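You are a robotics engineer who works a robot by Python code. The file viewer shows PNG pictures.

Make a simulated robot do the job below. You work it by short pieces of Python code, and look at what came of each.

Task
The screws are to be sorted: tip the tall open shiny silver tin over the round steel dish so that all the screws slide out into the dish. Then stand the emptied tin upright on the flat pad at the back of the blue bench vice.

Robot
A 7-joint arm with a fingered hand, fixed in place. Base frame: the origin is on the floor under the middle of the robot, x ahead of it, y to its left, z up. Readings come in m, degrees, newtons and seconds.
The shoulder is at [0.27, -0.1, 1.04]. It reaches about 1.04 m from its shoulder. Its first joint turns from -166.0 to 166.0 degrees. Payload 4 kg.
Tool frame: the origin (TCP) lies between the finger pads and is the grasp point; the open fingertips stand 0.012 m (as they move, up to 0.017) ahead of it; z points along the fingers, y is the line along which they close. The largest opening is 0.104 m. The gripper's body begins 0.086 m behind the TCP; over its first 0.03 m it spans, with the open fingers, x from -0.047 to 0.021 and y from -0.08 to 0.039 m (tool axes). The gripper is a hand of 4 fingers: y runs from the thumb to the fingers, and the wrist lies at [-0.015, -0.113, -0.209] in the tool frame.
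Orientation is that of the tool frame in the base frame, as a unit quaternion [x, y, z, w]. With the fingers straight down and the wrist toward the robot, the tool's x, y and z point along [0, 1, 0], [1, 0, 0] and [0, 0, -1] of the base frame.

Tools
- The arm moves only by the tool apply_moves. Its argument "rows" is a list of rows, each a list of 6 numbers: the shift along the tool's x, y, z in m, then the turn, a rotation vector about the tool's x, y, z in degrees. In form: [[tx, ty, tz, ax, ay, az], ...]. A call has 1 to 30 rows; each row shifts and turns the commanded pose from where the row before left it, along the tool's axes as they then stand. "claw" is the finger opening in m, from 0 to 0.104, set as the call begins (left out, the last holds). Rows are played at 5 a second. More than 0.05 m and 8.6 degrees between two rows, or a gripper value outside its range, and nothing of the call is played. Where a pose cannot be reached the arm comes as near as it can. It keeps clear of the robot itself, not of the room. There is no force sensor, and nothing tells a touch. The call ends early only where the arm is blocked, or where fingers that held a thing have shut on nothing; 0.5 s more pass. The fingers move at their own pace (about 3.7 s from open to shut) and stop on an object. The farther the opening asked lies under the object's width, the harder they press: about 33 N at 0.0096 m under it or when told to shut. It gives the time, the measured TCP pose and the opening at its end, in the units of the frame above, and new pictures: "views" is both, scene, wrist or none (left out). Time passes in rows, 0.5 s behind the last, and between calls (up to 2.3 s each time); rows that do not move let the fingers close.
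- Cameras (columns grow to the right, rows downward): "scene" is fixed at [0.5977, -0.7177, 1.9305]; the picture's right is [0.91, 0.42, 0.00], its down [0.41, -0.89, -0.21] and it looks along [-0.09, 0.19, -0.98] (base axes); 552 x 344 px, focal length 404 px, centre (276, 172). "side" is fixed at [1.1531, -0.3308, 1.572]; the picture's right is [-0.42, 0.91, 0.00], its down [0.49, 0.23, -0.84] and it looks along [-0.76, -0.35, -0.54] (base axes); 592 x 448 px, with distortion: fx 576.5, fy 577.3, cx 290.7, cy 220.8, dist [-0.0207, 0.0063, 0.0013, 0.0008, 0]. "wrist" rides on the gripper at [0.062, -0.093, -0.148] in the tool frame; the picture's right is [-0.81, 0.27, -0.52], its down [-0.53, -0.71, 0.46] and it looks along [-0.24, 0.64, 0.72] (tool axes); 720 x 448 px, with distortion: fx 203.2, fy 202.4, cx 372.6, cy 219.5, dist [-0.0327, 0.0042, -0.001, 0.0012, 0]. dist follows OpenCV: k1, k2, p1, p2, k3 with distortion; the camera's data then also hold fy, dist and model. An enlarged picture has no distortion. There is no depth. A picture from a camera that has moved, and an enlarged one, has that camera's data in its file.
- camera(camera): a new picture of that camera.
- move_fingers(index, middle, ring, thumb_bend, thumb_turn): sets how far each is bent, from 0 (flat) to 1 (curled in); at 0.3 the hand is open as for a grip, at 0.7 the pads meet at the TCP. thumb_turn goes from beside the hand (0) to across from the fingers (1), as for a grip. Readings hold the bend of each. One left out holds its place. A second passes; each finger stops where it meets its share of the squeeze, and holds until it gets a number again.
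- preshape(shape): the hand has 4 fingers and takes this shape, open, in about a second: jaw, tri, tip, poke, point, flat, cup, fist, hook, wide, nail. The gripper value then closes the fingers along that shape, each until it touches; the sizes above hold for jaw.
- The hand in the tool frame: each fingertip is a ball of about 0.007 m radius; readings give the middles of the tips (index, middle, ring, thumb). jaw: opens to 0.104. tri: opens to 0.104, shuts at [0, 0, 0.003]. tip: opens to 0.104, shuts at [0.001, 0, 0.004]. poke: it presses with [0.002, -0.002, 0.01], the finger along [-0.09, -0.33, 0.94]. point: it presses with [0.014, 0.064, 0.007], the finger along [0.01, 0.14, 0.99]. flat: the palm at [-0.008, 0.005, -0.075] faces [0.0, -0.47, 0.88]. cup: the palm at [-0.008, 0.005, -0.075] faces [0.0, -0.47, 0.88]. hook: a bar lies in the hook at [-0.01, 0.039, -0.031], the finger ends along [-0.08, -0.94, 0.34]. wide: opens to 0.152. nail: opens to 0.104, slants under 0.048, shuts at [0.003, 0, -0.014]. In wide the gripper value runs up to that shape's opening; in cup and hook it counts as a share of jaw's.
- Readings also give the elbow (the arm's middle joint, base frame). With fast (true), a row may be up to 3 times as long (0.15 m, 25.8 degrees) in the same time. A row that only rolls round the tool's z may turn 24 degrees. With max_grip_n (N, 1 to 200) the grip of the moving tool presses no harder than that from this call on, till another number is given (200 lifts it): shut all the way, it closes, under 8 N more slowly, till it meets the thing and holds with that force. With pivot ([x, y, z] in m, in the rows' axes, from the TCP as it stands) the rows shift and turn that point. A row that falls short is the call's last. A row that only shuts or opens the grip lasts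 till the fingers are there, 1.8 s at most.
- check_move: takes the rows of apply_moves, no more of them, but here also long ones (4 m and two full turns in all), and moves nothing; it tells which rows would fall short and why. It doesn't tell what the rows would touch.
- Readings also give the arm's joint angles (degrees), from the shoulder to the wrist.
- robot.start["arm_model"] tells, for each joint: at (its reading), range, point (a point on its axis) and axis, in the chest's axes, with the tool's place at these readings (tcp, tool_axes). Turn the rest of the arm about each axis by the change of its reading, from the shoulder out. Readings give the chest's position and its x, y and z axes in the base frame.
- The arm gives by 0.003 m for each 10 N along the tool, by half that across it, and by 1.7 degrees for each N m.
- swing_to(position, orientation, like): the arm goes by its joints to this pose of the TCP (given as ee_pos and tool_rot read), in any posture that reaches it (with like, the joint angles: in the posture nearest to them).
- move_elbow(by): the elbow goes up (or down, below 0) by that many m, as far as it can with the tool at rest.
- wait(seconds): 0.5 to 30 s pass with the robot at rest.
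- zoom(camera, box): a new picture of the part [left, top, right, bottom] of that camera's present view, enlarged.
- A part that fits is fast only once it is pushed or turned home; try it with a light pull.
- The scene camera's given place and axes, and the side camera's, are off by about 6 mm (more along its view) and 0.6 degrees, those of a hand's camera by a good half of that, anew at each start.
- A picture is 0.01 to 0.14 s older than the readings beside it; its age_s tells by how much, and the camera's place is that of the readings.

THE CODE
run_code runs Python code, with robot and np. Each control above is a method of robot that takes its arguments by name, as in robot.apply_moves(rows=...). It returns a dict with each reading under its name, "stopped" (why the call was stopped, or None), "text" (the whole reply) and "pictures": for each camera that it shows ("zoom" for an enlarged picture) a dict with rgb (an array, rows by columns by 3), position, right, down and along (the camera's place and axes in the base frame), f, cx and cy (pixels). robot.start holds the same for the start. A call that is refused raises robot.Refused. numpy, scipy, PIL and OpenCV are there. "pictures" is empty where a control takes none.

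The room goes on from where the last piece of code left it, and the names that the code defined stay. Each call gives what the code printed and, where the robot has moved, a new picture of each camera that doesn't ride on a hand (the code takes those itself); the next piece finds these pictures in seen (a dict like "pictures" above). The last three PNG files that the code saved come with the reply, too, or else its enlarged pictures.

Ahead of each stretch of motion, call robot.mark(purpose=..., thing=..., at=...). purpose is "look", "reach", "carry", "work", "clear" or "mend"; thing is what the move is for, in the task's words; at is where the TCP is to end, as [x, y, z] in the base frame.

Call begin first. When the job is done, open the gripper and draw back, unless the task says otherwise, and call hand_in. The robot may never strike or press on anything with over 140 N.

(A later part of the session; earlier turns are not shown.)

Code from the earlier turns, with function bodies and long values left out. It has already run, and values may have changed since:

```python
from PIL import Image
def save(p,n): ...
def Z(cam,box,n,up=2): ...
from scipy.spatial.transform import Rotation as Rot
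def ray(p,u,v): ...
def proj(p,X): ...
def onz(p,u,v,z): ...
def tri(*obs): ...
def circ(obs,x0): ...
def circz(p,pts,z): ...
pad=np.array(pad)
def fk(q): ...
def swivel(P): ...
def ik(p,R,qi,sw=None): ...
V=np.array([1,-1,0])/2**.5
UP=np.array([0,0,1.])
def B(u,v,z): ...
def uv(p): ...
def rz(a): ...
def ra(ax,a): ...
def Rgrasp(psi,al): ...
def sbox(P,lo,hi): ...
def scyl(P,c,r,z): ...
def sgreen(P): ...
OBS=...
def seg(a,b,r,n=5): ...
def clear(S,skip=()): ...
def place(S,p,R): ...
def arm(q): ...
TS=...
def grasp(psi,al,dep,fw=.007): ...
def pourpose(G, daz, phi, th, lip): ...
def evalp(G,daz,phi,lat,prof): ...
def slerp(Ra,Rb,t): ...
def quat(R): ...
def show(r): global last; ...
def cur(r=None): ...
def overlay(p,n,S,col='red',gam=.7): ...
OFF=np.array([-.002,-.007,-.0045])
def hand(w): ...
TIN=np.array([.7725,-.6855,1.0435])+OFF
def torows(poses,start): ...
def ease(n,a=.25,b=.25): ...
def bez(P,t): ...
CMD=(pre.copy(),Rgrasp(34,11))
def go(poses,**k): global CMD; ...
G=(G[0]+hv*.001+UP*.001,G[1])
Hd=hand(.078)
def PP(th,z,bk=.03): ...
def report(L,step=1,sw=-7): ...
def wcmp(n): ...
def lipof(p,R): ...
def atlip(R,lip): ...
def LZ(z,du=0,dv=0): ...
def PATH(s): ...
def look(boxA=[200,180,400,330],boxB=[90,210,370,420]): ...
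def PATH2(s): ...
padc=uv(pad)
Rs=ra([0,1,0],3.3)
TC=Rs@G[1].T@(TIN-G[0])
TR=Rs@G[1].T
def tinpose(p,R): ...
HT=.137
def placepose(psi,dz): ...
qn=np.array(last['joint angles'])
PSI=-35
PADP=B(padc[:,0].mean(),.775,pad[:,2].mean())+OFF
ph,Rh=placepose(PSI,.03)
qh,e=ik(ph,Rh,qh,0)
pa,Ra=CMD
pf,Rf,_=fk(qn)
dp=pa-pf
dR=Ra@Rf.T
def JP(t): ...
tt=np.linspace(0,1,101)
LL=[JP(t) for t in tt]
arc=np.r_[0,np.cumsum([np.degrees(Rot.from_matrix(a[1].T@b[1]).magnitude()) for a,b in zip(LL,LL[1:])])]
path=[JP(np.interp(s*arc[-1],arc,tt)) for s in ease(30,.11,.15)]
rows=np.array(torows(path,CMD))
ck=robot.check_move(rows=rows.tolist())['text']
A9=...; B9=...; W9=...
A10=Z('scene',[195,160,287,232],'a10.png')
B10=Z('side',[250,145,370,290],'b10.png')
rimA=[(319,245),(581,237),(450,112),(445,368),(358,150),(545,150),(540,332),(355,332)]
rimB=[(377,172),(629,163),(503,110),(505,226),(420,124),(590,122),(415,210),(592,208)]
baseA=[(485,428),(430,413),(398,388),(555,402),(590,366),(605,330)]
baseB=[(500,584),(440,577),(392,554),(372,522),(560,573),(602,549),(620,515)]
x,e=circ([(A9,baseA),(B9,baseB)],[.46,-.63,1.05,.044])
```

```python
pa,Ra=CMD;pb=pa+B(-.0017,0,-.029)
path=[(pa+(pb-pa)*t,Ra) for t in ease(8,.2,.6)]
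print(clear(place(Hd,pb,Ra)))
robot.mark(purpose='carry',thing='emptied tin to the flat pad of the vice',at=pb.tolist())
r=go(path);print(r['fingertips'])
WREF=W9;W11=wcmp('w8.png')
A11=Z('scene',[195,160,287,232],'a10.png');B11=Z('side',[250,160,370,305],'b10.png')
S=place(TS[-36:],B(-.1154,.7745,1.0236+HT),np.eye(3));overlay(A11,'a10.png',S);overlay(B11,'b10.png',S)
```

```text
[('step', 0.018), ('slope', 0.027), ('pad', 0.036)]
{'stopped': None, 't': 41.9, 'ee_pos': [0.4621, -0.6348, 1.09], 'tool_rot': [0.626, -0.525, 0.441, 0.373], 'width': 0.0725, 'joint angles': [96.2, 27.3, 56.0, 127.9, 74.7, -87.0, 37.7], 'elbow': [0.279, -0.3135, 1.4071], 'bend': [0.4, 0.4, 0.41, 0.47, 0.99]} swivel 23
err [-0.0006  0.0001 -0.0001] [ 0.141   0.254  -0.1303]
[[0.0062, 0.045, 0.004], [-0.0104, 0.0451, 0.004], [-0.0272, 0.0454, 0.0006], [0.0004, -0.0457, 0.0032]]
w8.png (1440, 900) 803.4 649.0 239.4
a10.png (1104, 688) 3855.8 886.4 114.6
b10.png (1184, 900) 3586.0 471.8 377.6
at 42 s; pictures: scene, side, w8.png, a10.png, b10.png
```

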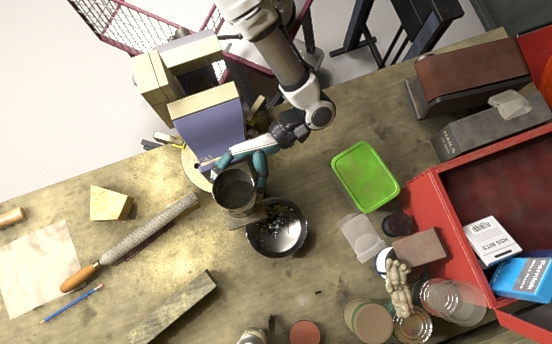

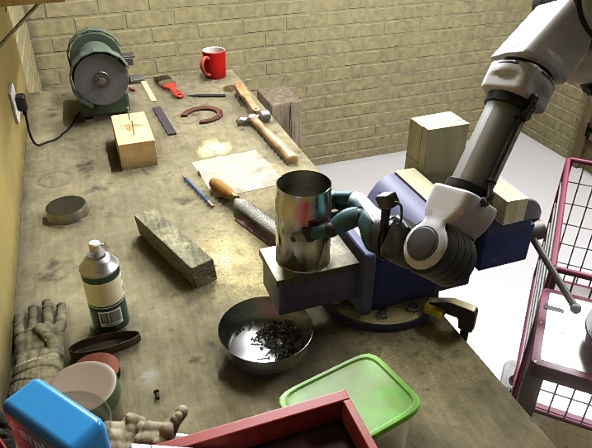

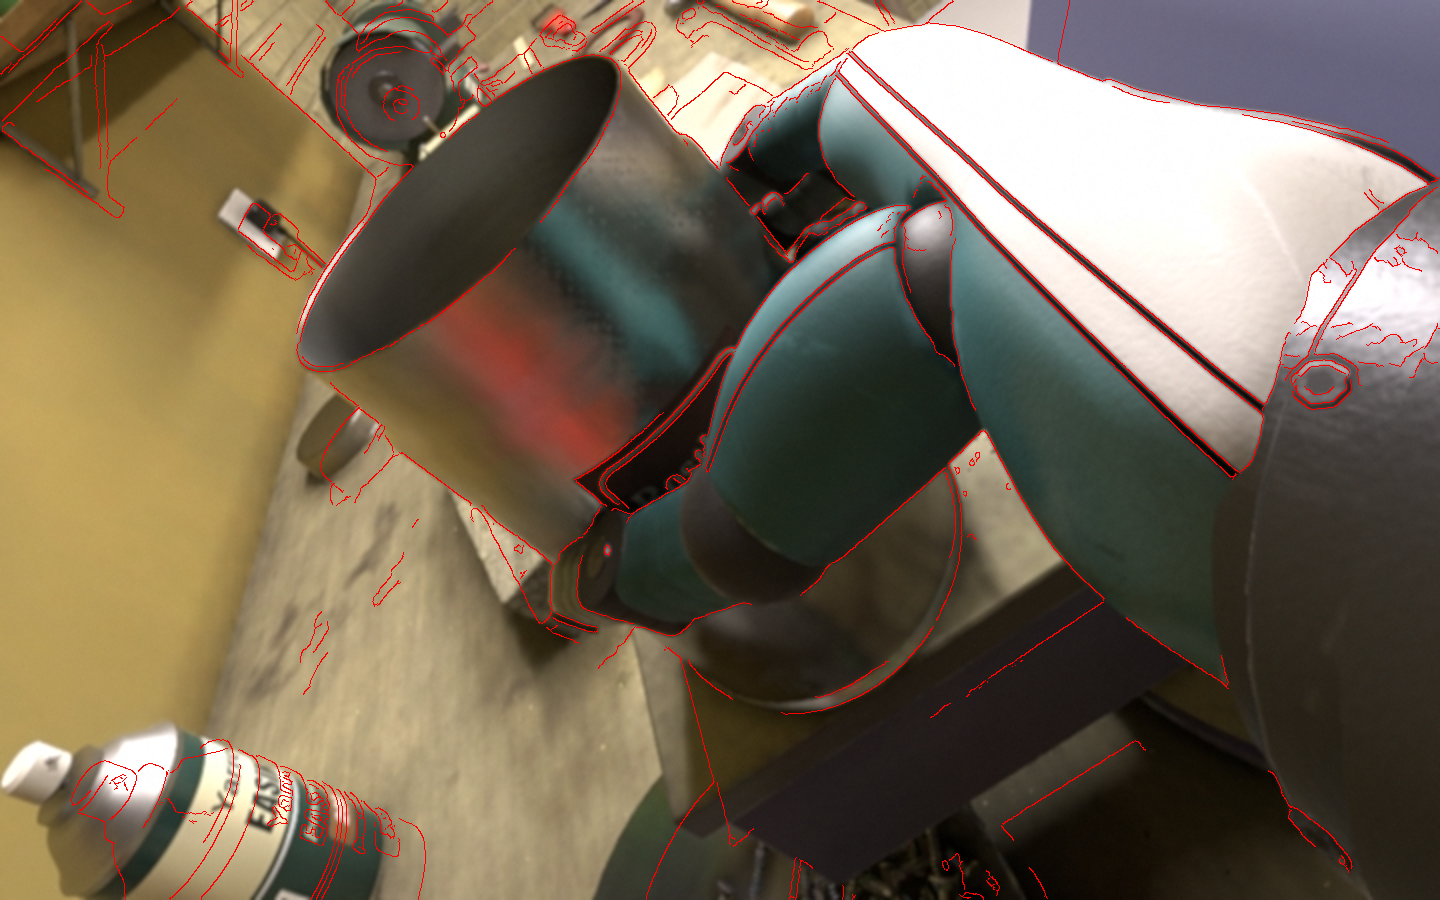

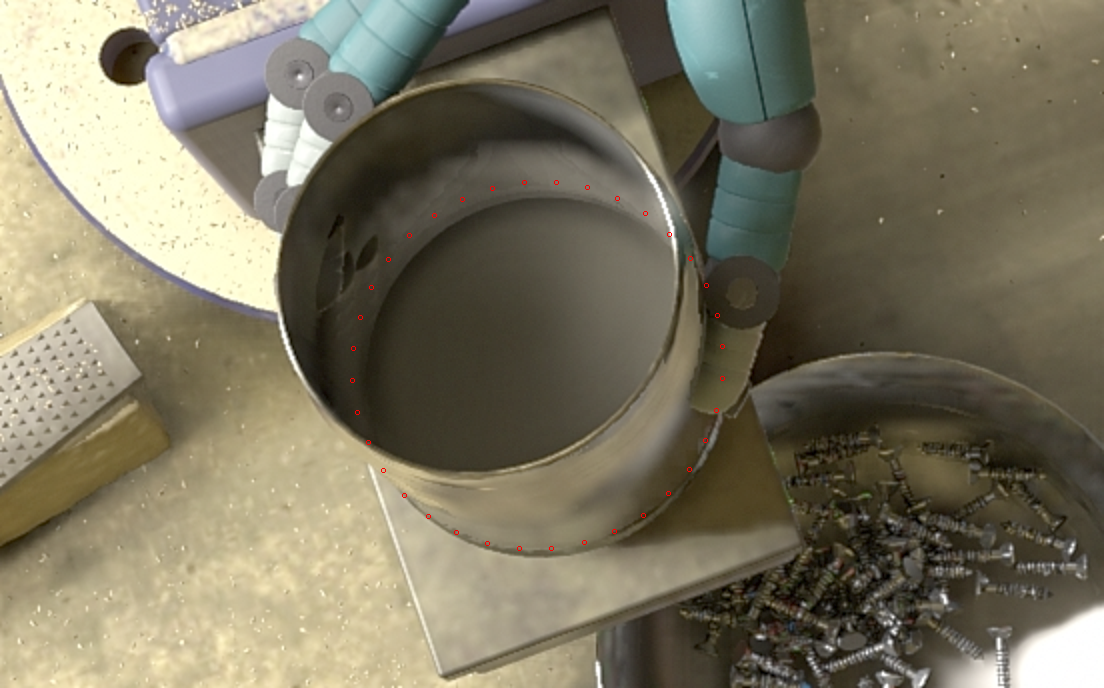

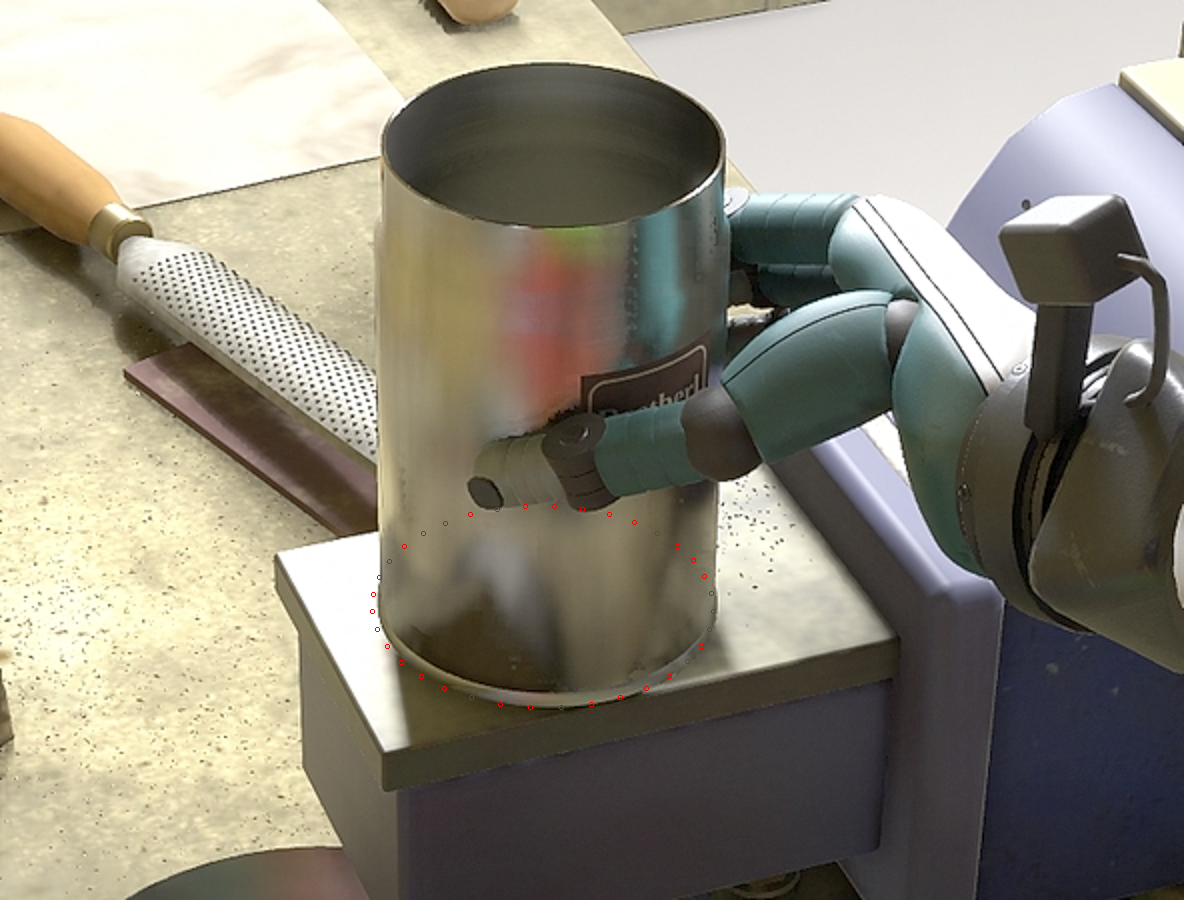

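```python
OBS['tin']=lambda P:scyl(P,[-.1154,.7745],.0437,1.16)
pa,Ra=CMD;h=rz(PSI)@V;pe=pa-h*.10+B(.02,.01,.125)
path=[(bez([pa,pa-h*.055+UP*.035,pe],t),Ra) for t in ease(10,.4,.25)]
q=np.array(last['joint angles']);ok=True
for p,R in path:
    q,e=ik(p,R,q,25);c=clear(place(hand(.104),p,R));print(uv(p),q.round(),c,clear(arm(q))[:1]);ok&=c[0][1]>.002
ck=robot.check_move(rows=torows(path,CMD))['text'];print(ck)
if ok and 'every row is in reach' in ck:
    robot.mark(purpose='clear',thing='emptied tin on the pad',at=pe.tolist())
    r=go([CMD],claw=.104)
    if r['width']>.1: r=go(path)
    A12=Z('scene',[180,150,340,270],'a10.png');B12=Z('side',[190,160,410,390],'b10.png')
    w=robot.camera(camera='wrist')['pictures']['wrist'];save(w,'w.png')
```

```text
[-0.1206  0.7744  1.0914] [ 98.  29.  59. 128.  74. -89.  37.] [('tin', 0.003), ('step', 0.018), ('slope', 0.026)] [('jaw', 0.083)]
[-0.117   0.7696  1.0956] [ 99.  28.  60. 128.  75. -89.  37.] [('tin', 0.005), ('step', 0.022), ('slope', 0.024)] [('jaw', 0.085)]
[-0.1109  0.7617  1.1032] [101.  27.  63. 129.  76. -89.  36.] [('tin', 0.008), ('slope', 0.022), ('step', 0.028)] [('jaw', 0.088)]
[-0.102   0.7511  1.1155] [104.  26.  68. 130.  78. -90.  36.] [('tin', 0.014), ('slope', 0.026), ('jaw', 0.032)] [('jaw', 0.092)]
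[-0.0911  0.7399  1.1317] [108.  24.  74. 131.  80. -91.  34.] [('tin', 0.02), ('jaw', 0.03), ('slope', 0.034)] [('jaw', 0.097)]
[-0.0797  0.7294  1.1504] [113.  23.  81. 132.  82. -92.  32.] [('tin', 0.028), ('jaw', 0.039), ('slope', 0.048)] [('jaw', 0.102)]
[-0.0676  0.7197  1.1714] [118.  22.  89. 131.  85. -94.  30.] [('tin', 0.042), ('jaw', 0.052), ('slope', 0.068)] [('jaw', 0.107)]
[-0.055   0.7107  1.1947] [124.  21.  98. 131.  87. -96.  27.] [('tin', 0.059), ('jaw', 0.07), ('slope', 0.087)] [('jaw', 0.111)]
[-0.0471  0.7058  1.2099] [127.  21. 103. 130.  88. -97.  25.] [('tin', 0.069), ('jaw', 0.083), ('slope', 0.101)] [('jaw', 0.113)]
[-0.0444  0.7042  1.2151] [128.  21. 104. 130.  89. -97.  24.] [('tin', 0.073), ('jaw', 0.088), ('slope', 0.106)] [('jaw', 0.113)]
every row is in reach
fingertips at the last pose, as now bent (base frame): [[0.423, -0.542, 1.219], [0.421, -0.537, 1.203], [0.42, -0.527, 1.188], [0.512, -0.523, 1.214]]
{'stopped': None, 't': 43.5, 'ee_pos': [0.4621, -0.6349, 1.0899], 'tool_rot': [0.625, -0.525, 0.441, 0.372], 'width': 0.0954, 'joint angles': [96.2, 27.3, 56.0, 127.9, 74.7, -86.9, 37.6], 'elbow': [0.279, -0.3135, 1.4071], 'bend': [0.31, 0.3, 0.3, 0.35, 0.97]} swivel 23
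err [-0.0006 -0.     -0.0002] [ 0.1702  0.1433 -0.1397]
a10.png (1104, 688) 2313.4 643.8 126.2
b10.png (1184, 900) 2257.4 555.6 238.0
at 45 s; pictures: scene, side, a10.png, b10.png, w.png
```

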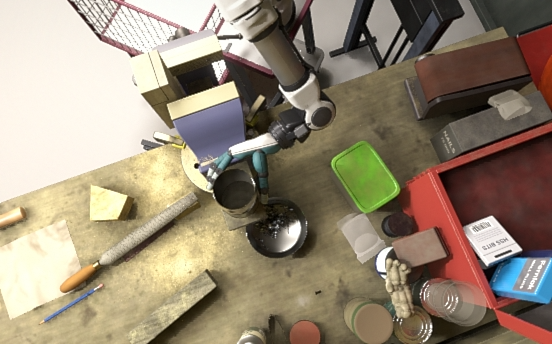

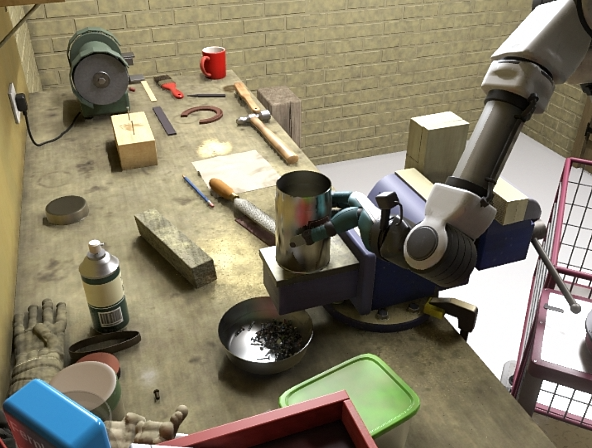

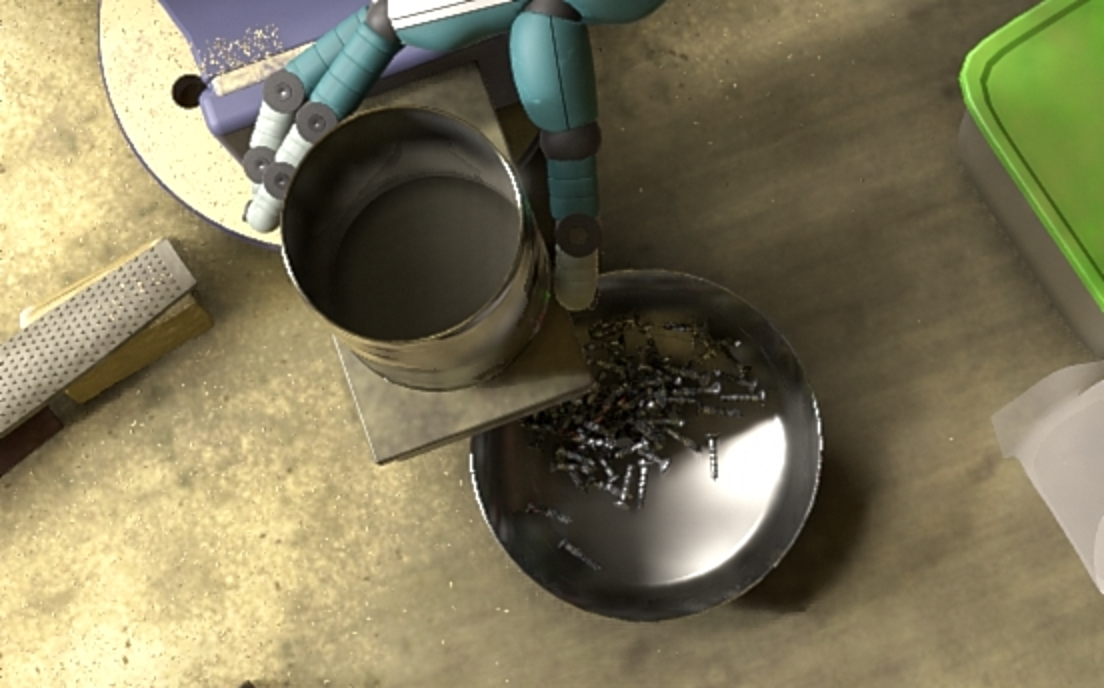

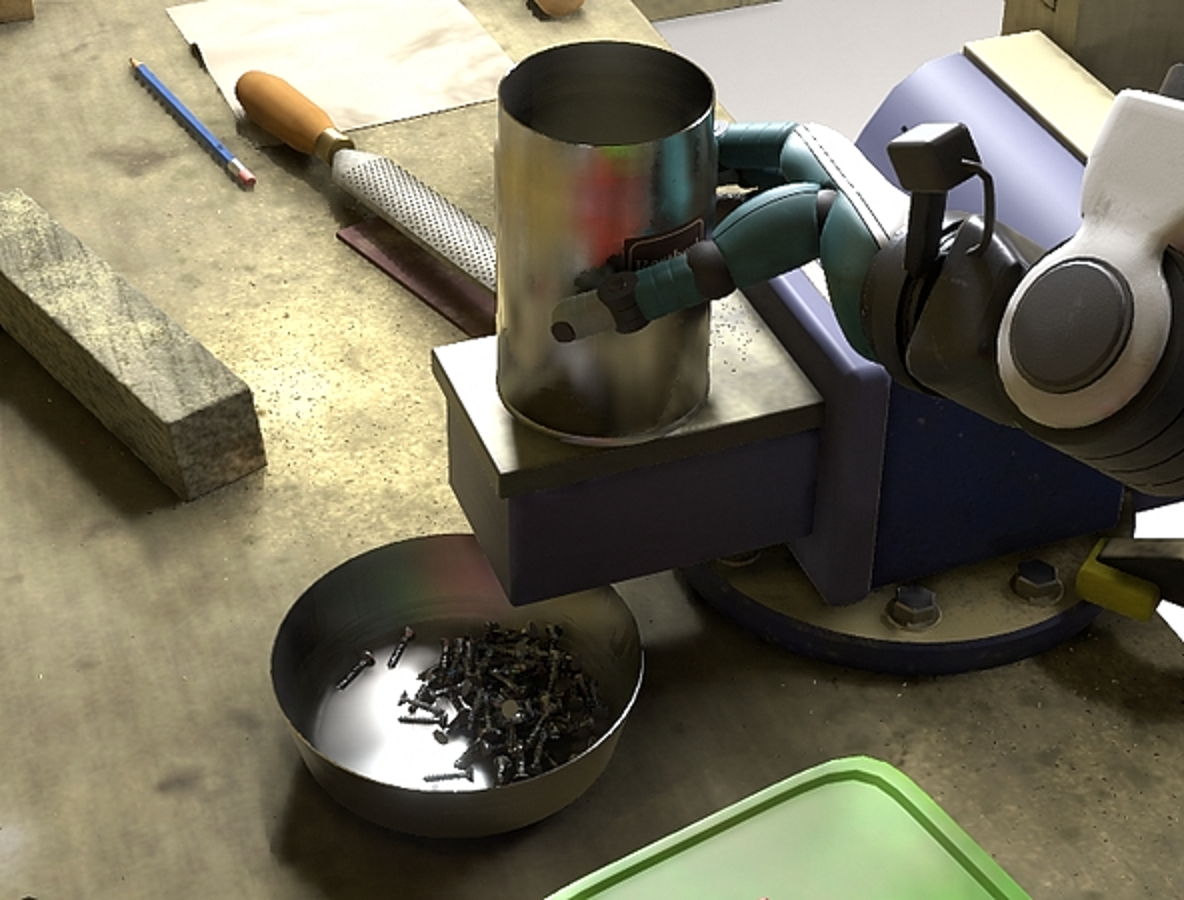

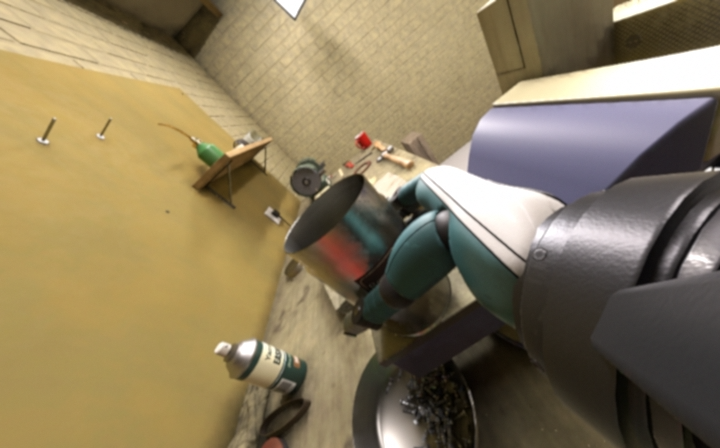

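```python
robot.mark(purpose='clear',thing='emptied tin on the pad',at=pe.tolist())
r=go(path)
A12=Z('scene',[150,120,450,344],'a10.png');B12=Z('side',[100,150,440,448],'b10.png')
u,v=proj(robot.camera(camera='wrist')['pictures']['wrist'],PADP+UP*.05)[0]
W12=Z('wrist',[int(max(0,u-140)),248,int(min(720,u+140)),448],'w.png')
```

```text
{'stopped': None, 't': 47.0, 'ee_pos': [0.4639, -0.529, 1.2154], 'tool_rot': [0.625, -0.525, 0.441, 0.372], 'width': 0.0952, 'joint angles': [106.5, -8.0, 63.9, 130.1, 100.4, -65.5, 21.3], 'elbow': [0.3179, -0.0725, 1.46], 'bend': [0.31, 0.3, 0.3, 0.35, 0.97]} swivel -9
err [-0.0026  0.0003  0.0003] [ 0.1702  0.1433 -0.1397]
a10.png (1104, 688) 1239.4 478.2 159.8
b10.png (1184, 900) 1738.2 655.2 214.0
w.png (1440, 900) 856.4 694.0 -120.8
at 48 s; pictures: scene, side, a10.png, b10.png, w.png
```

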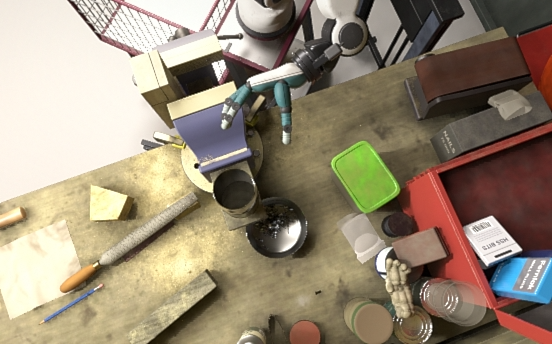

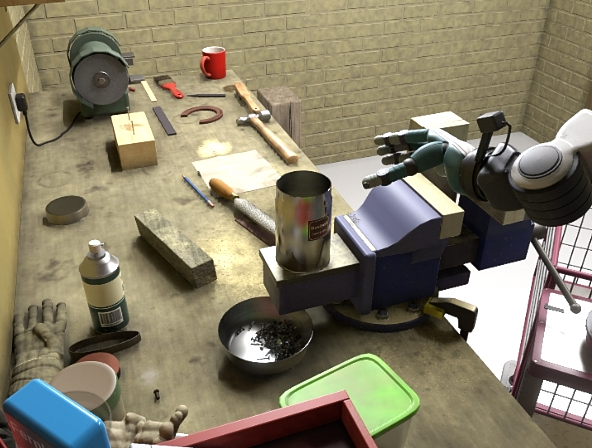

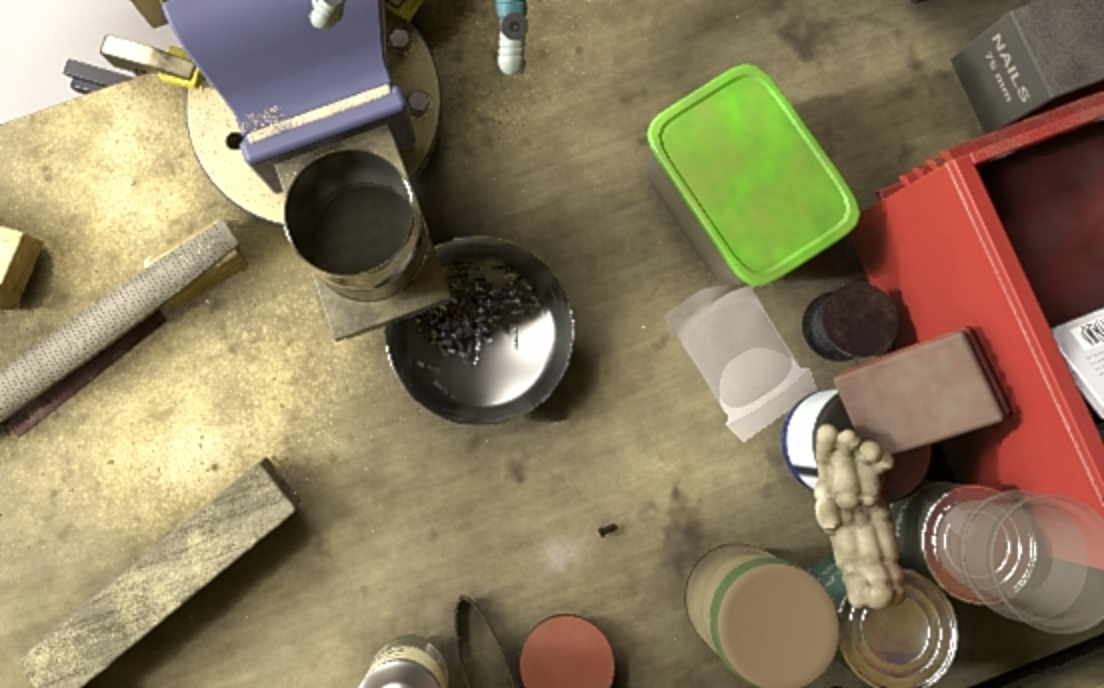

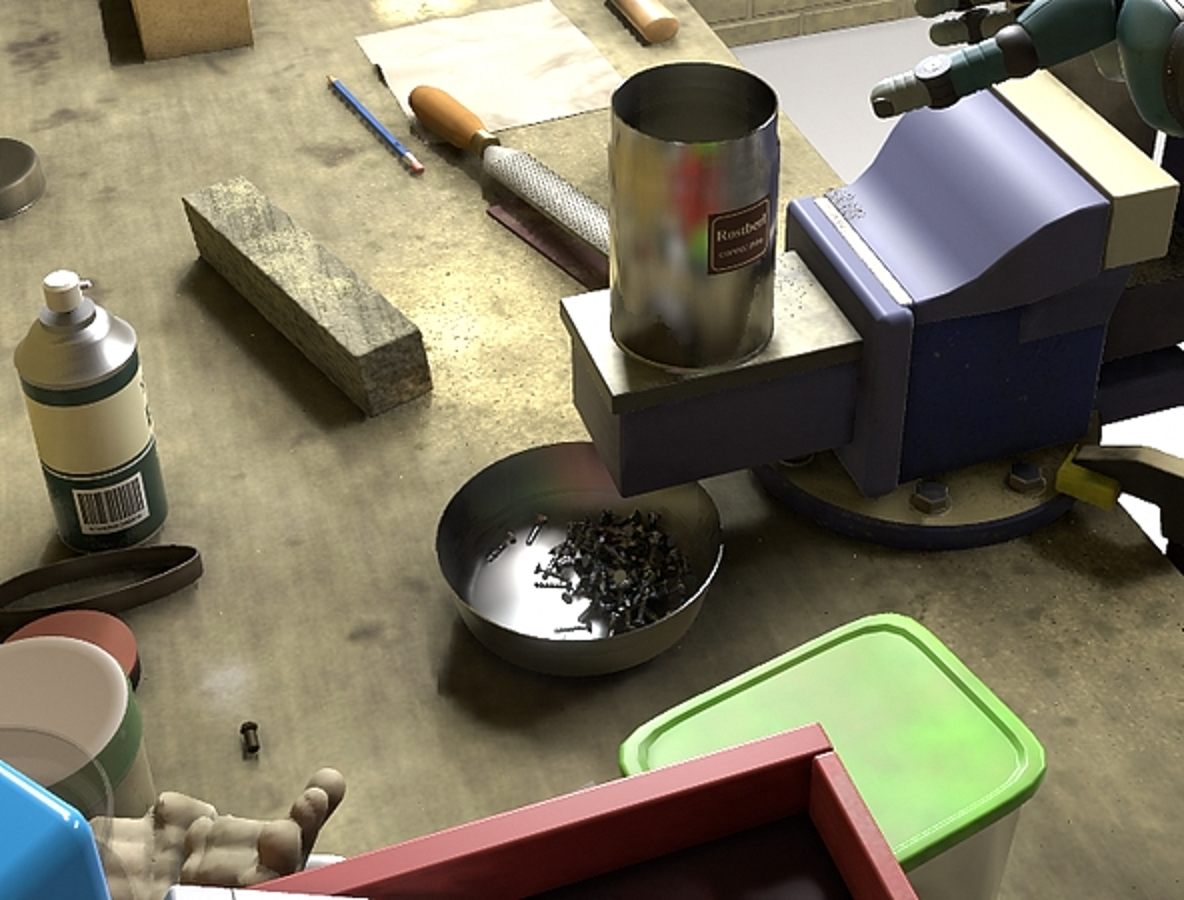

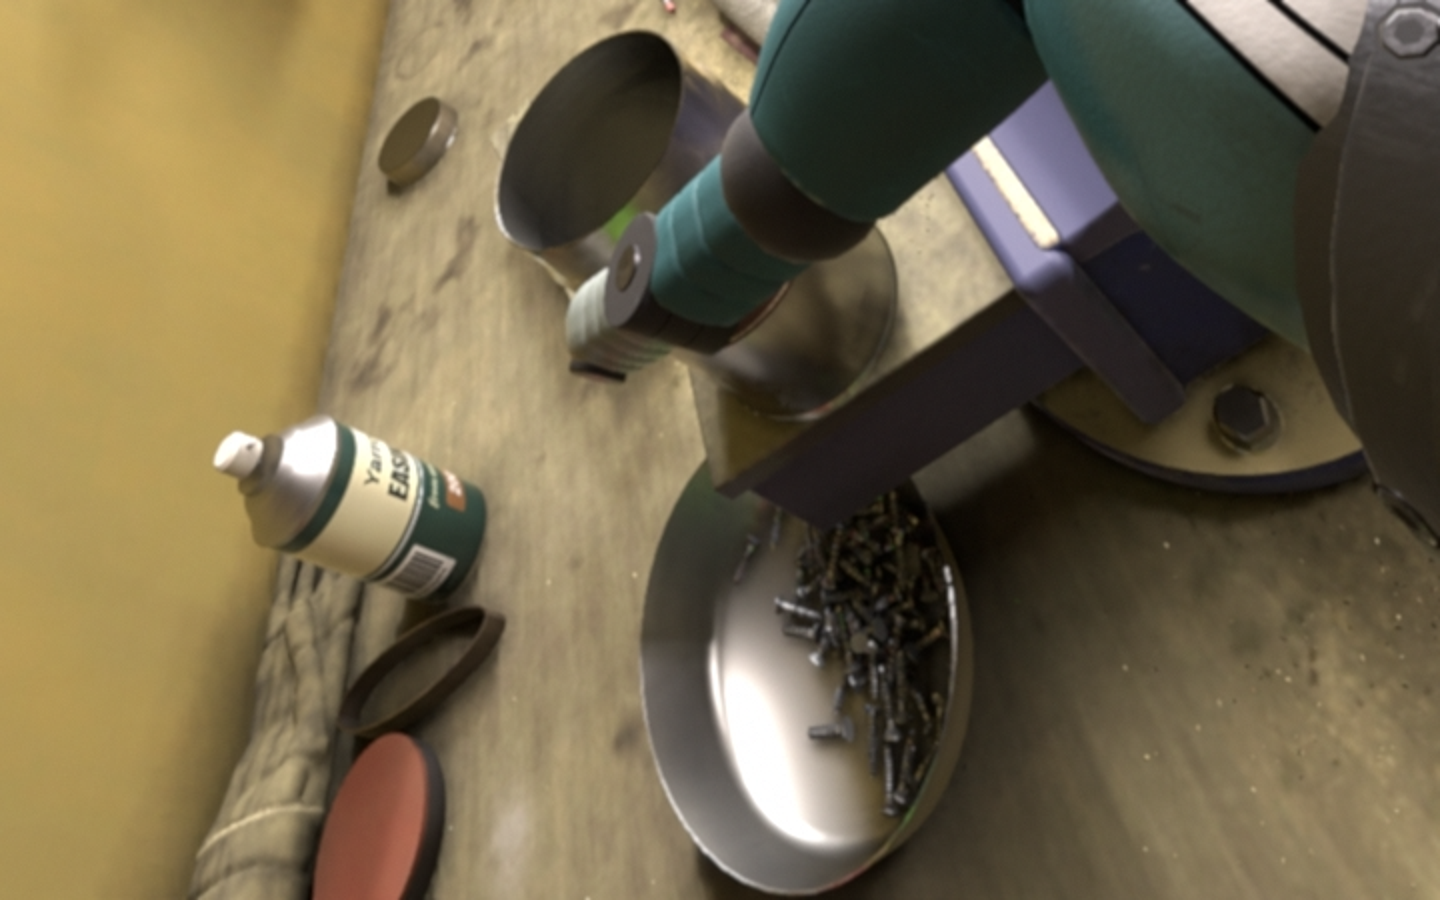

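Request:
hand_in()

```text
Handed in.
```

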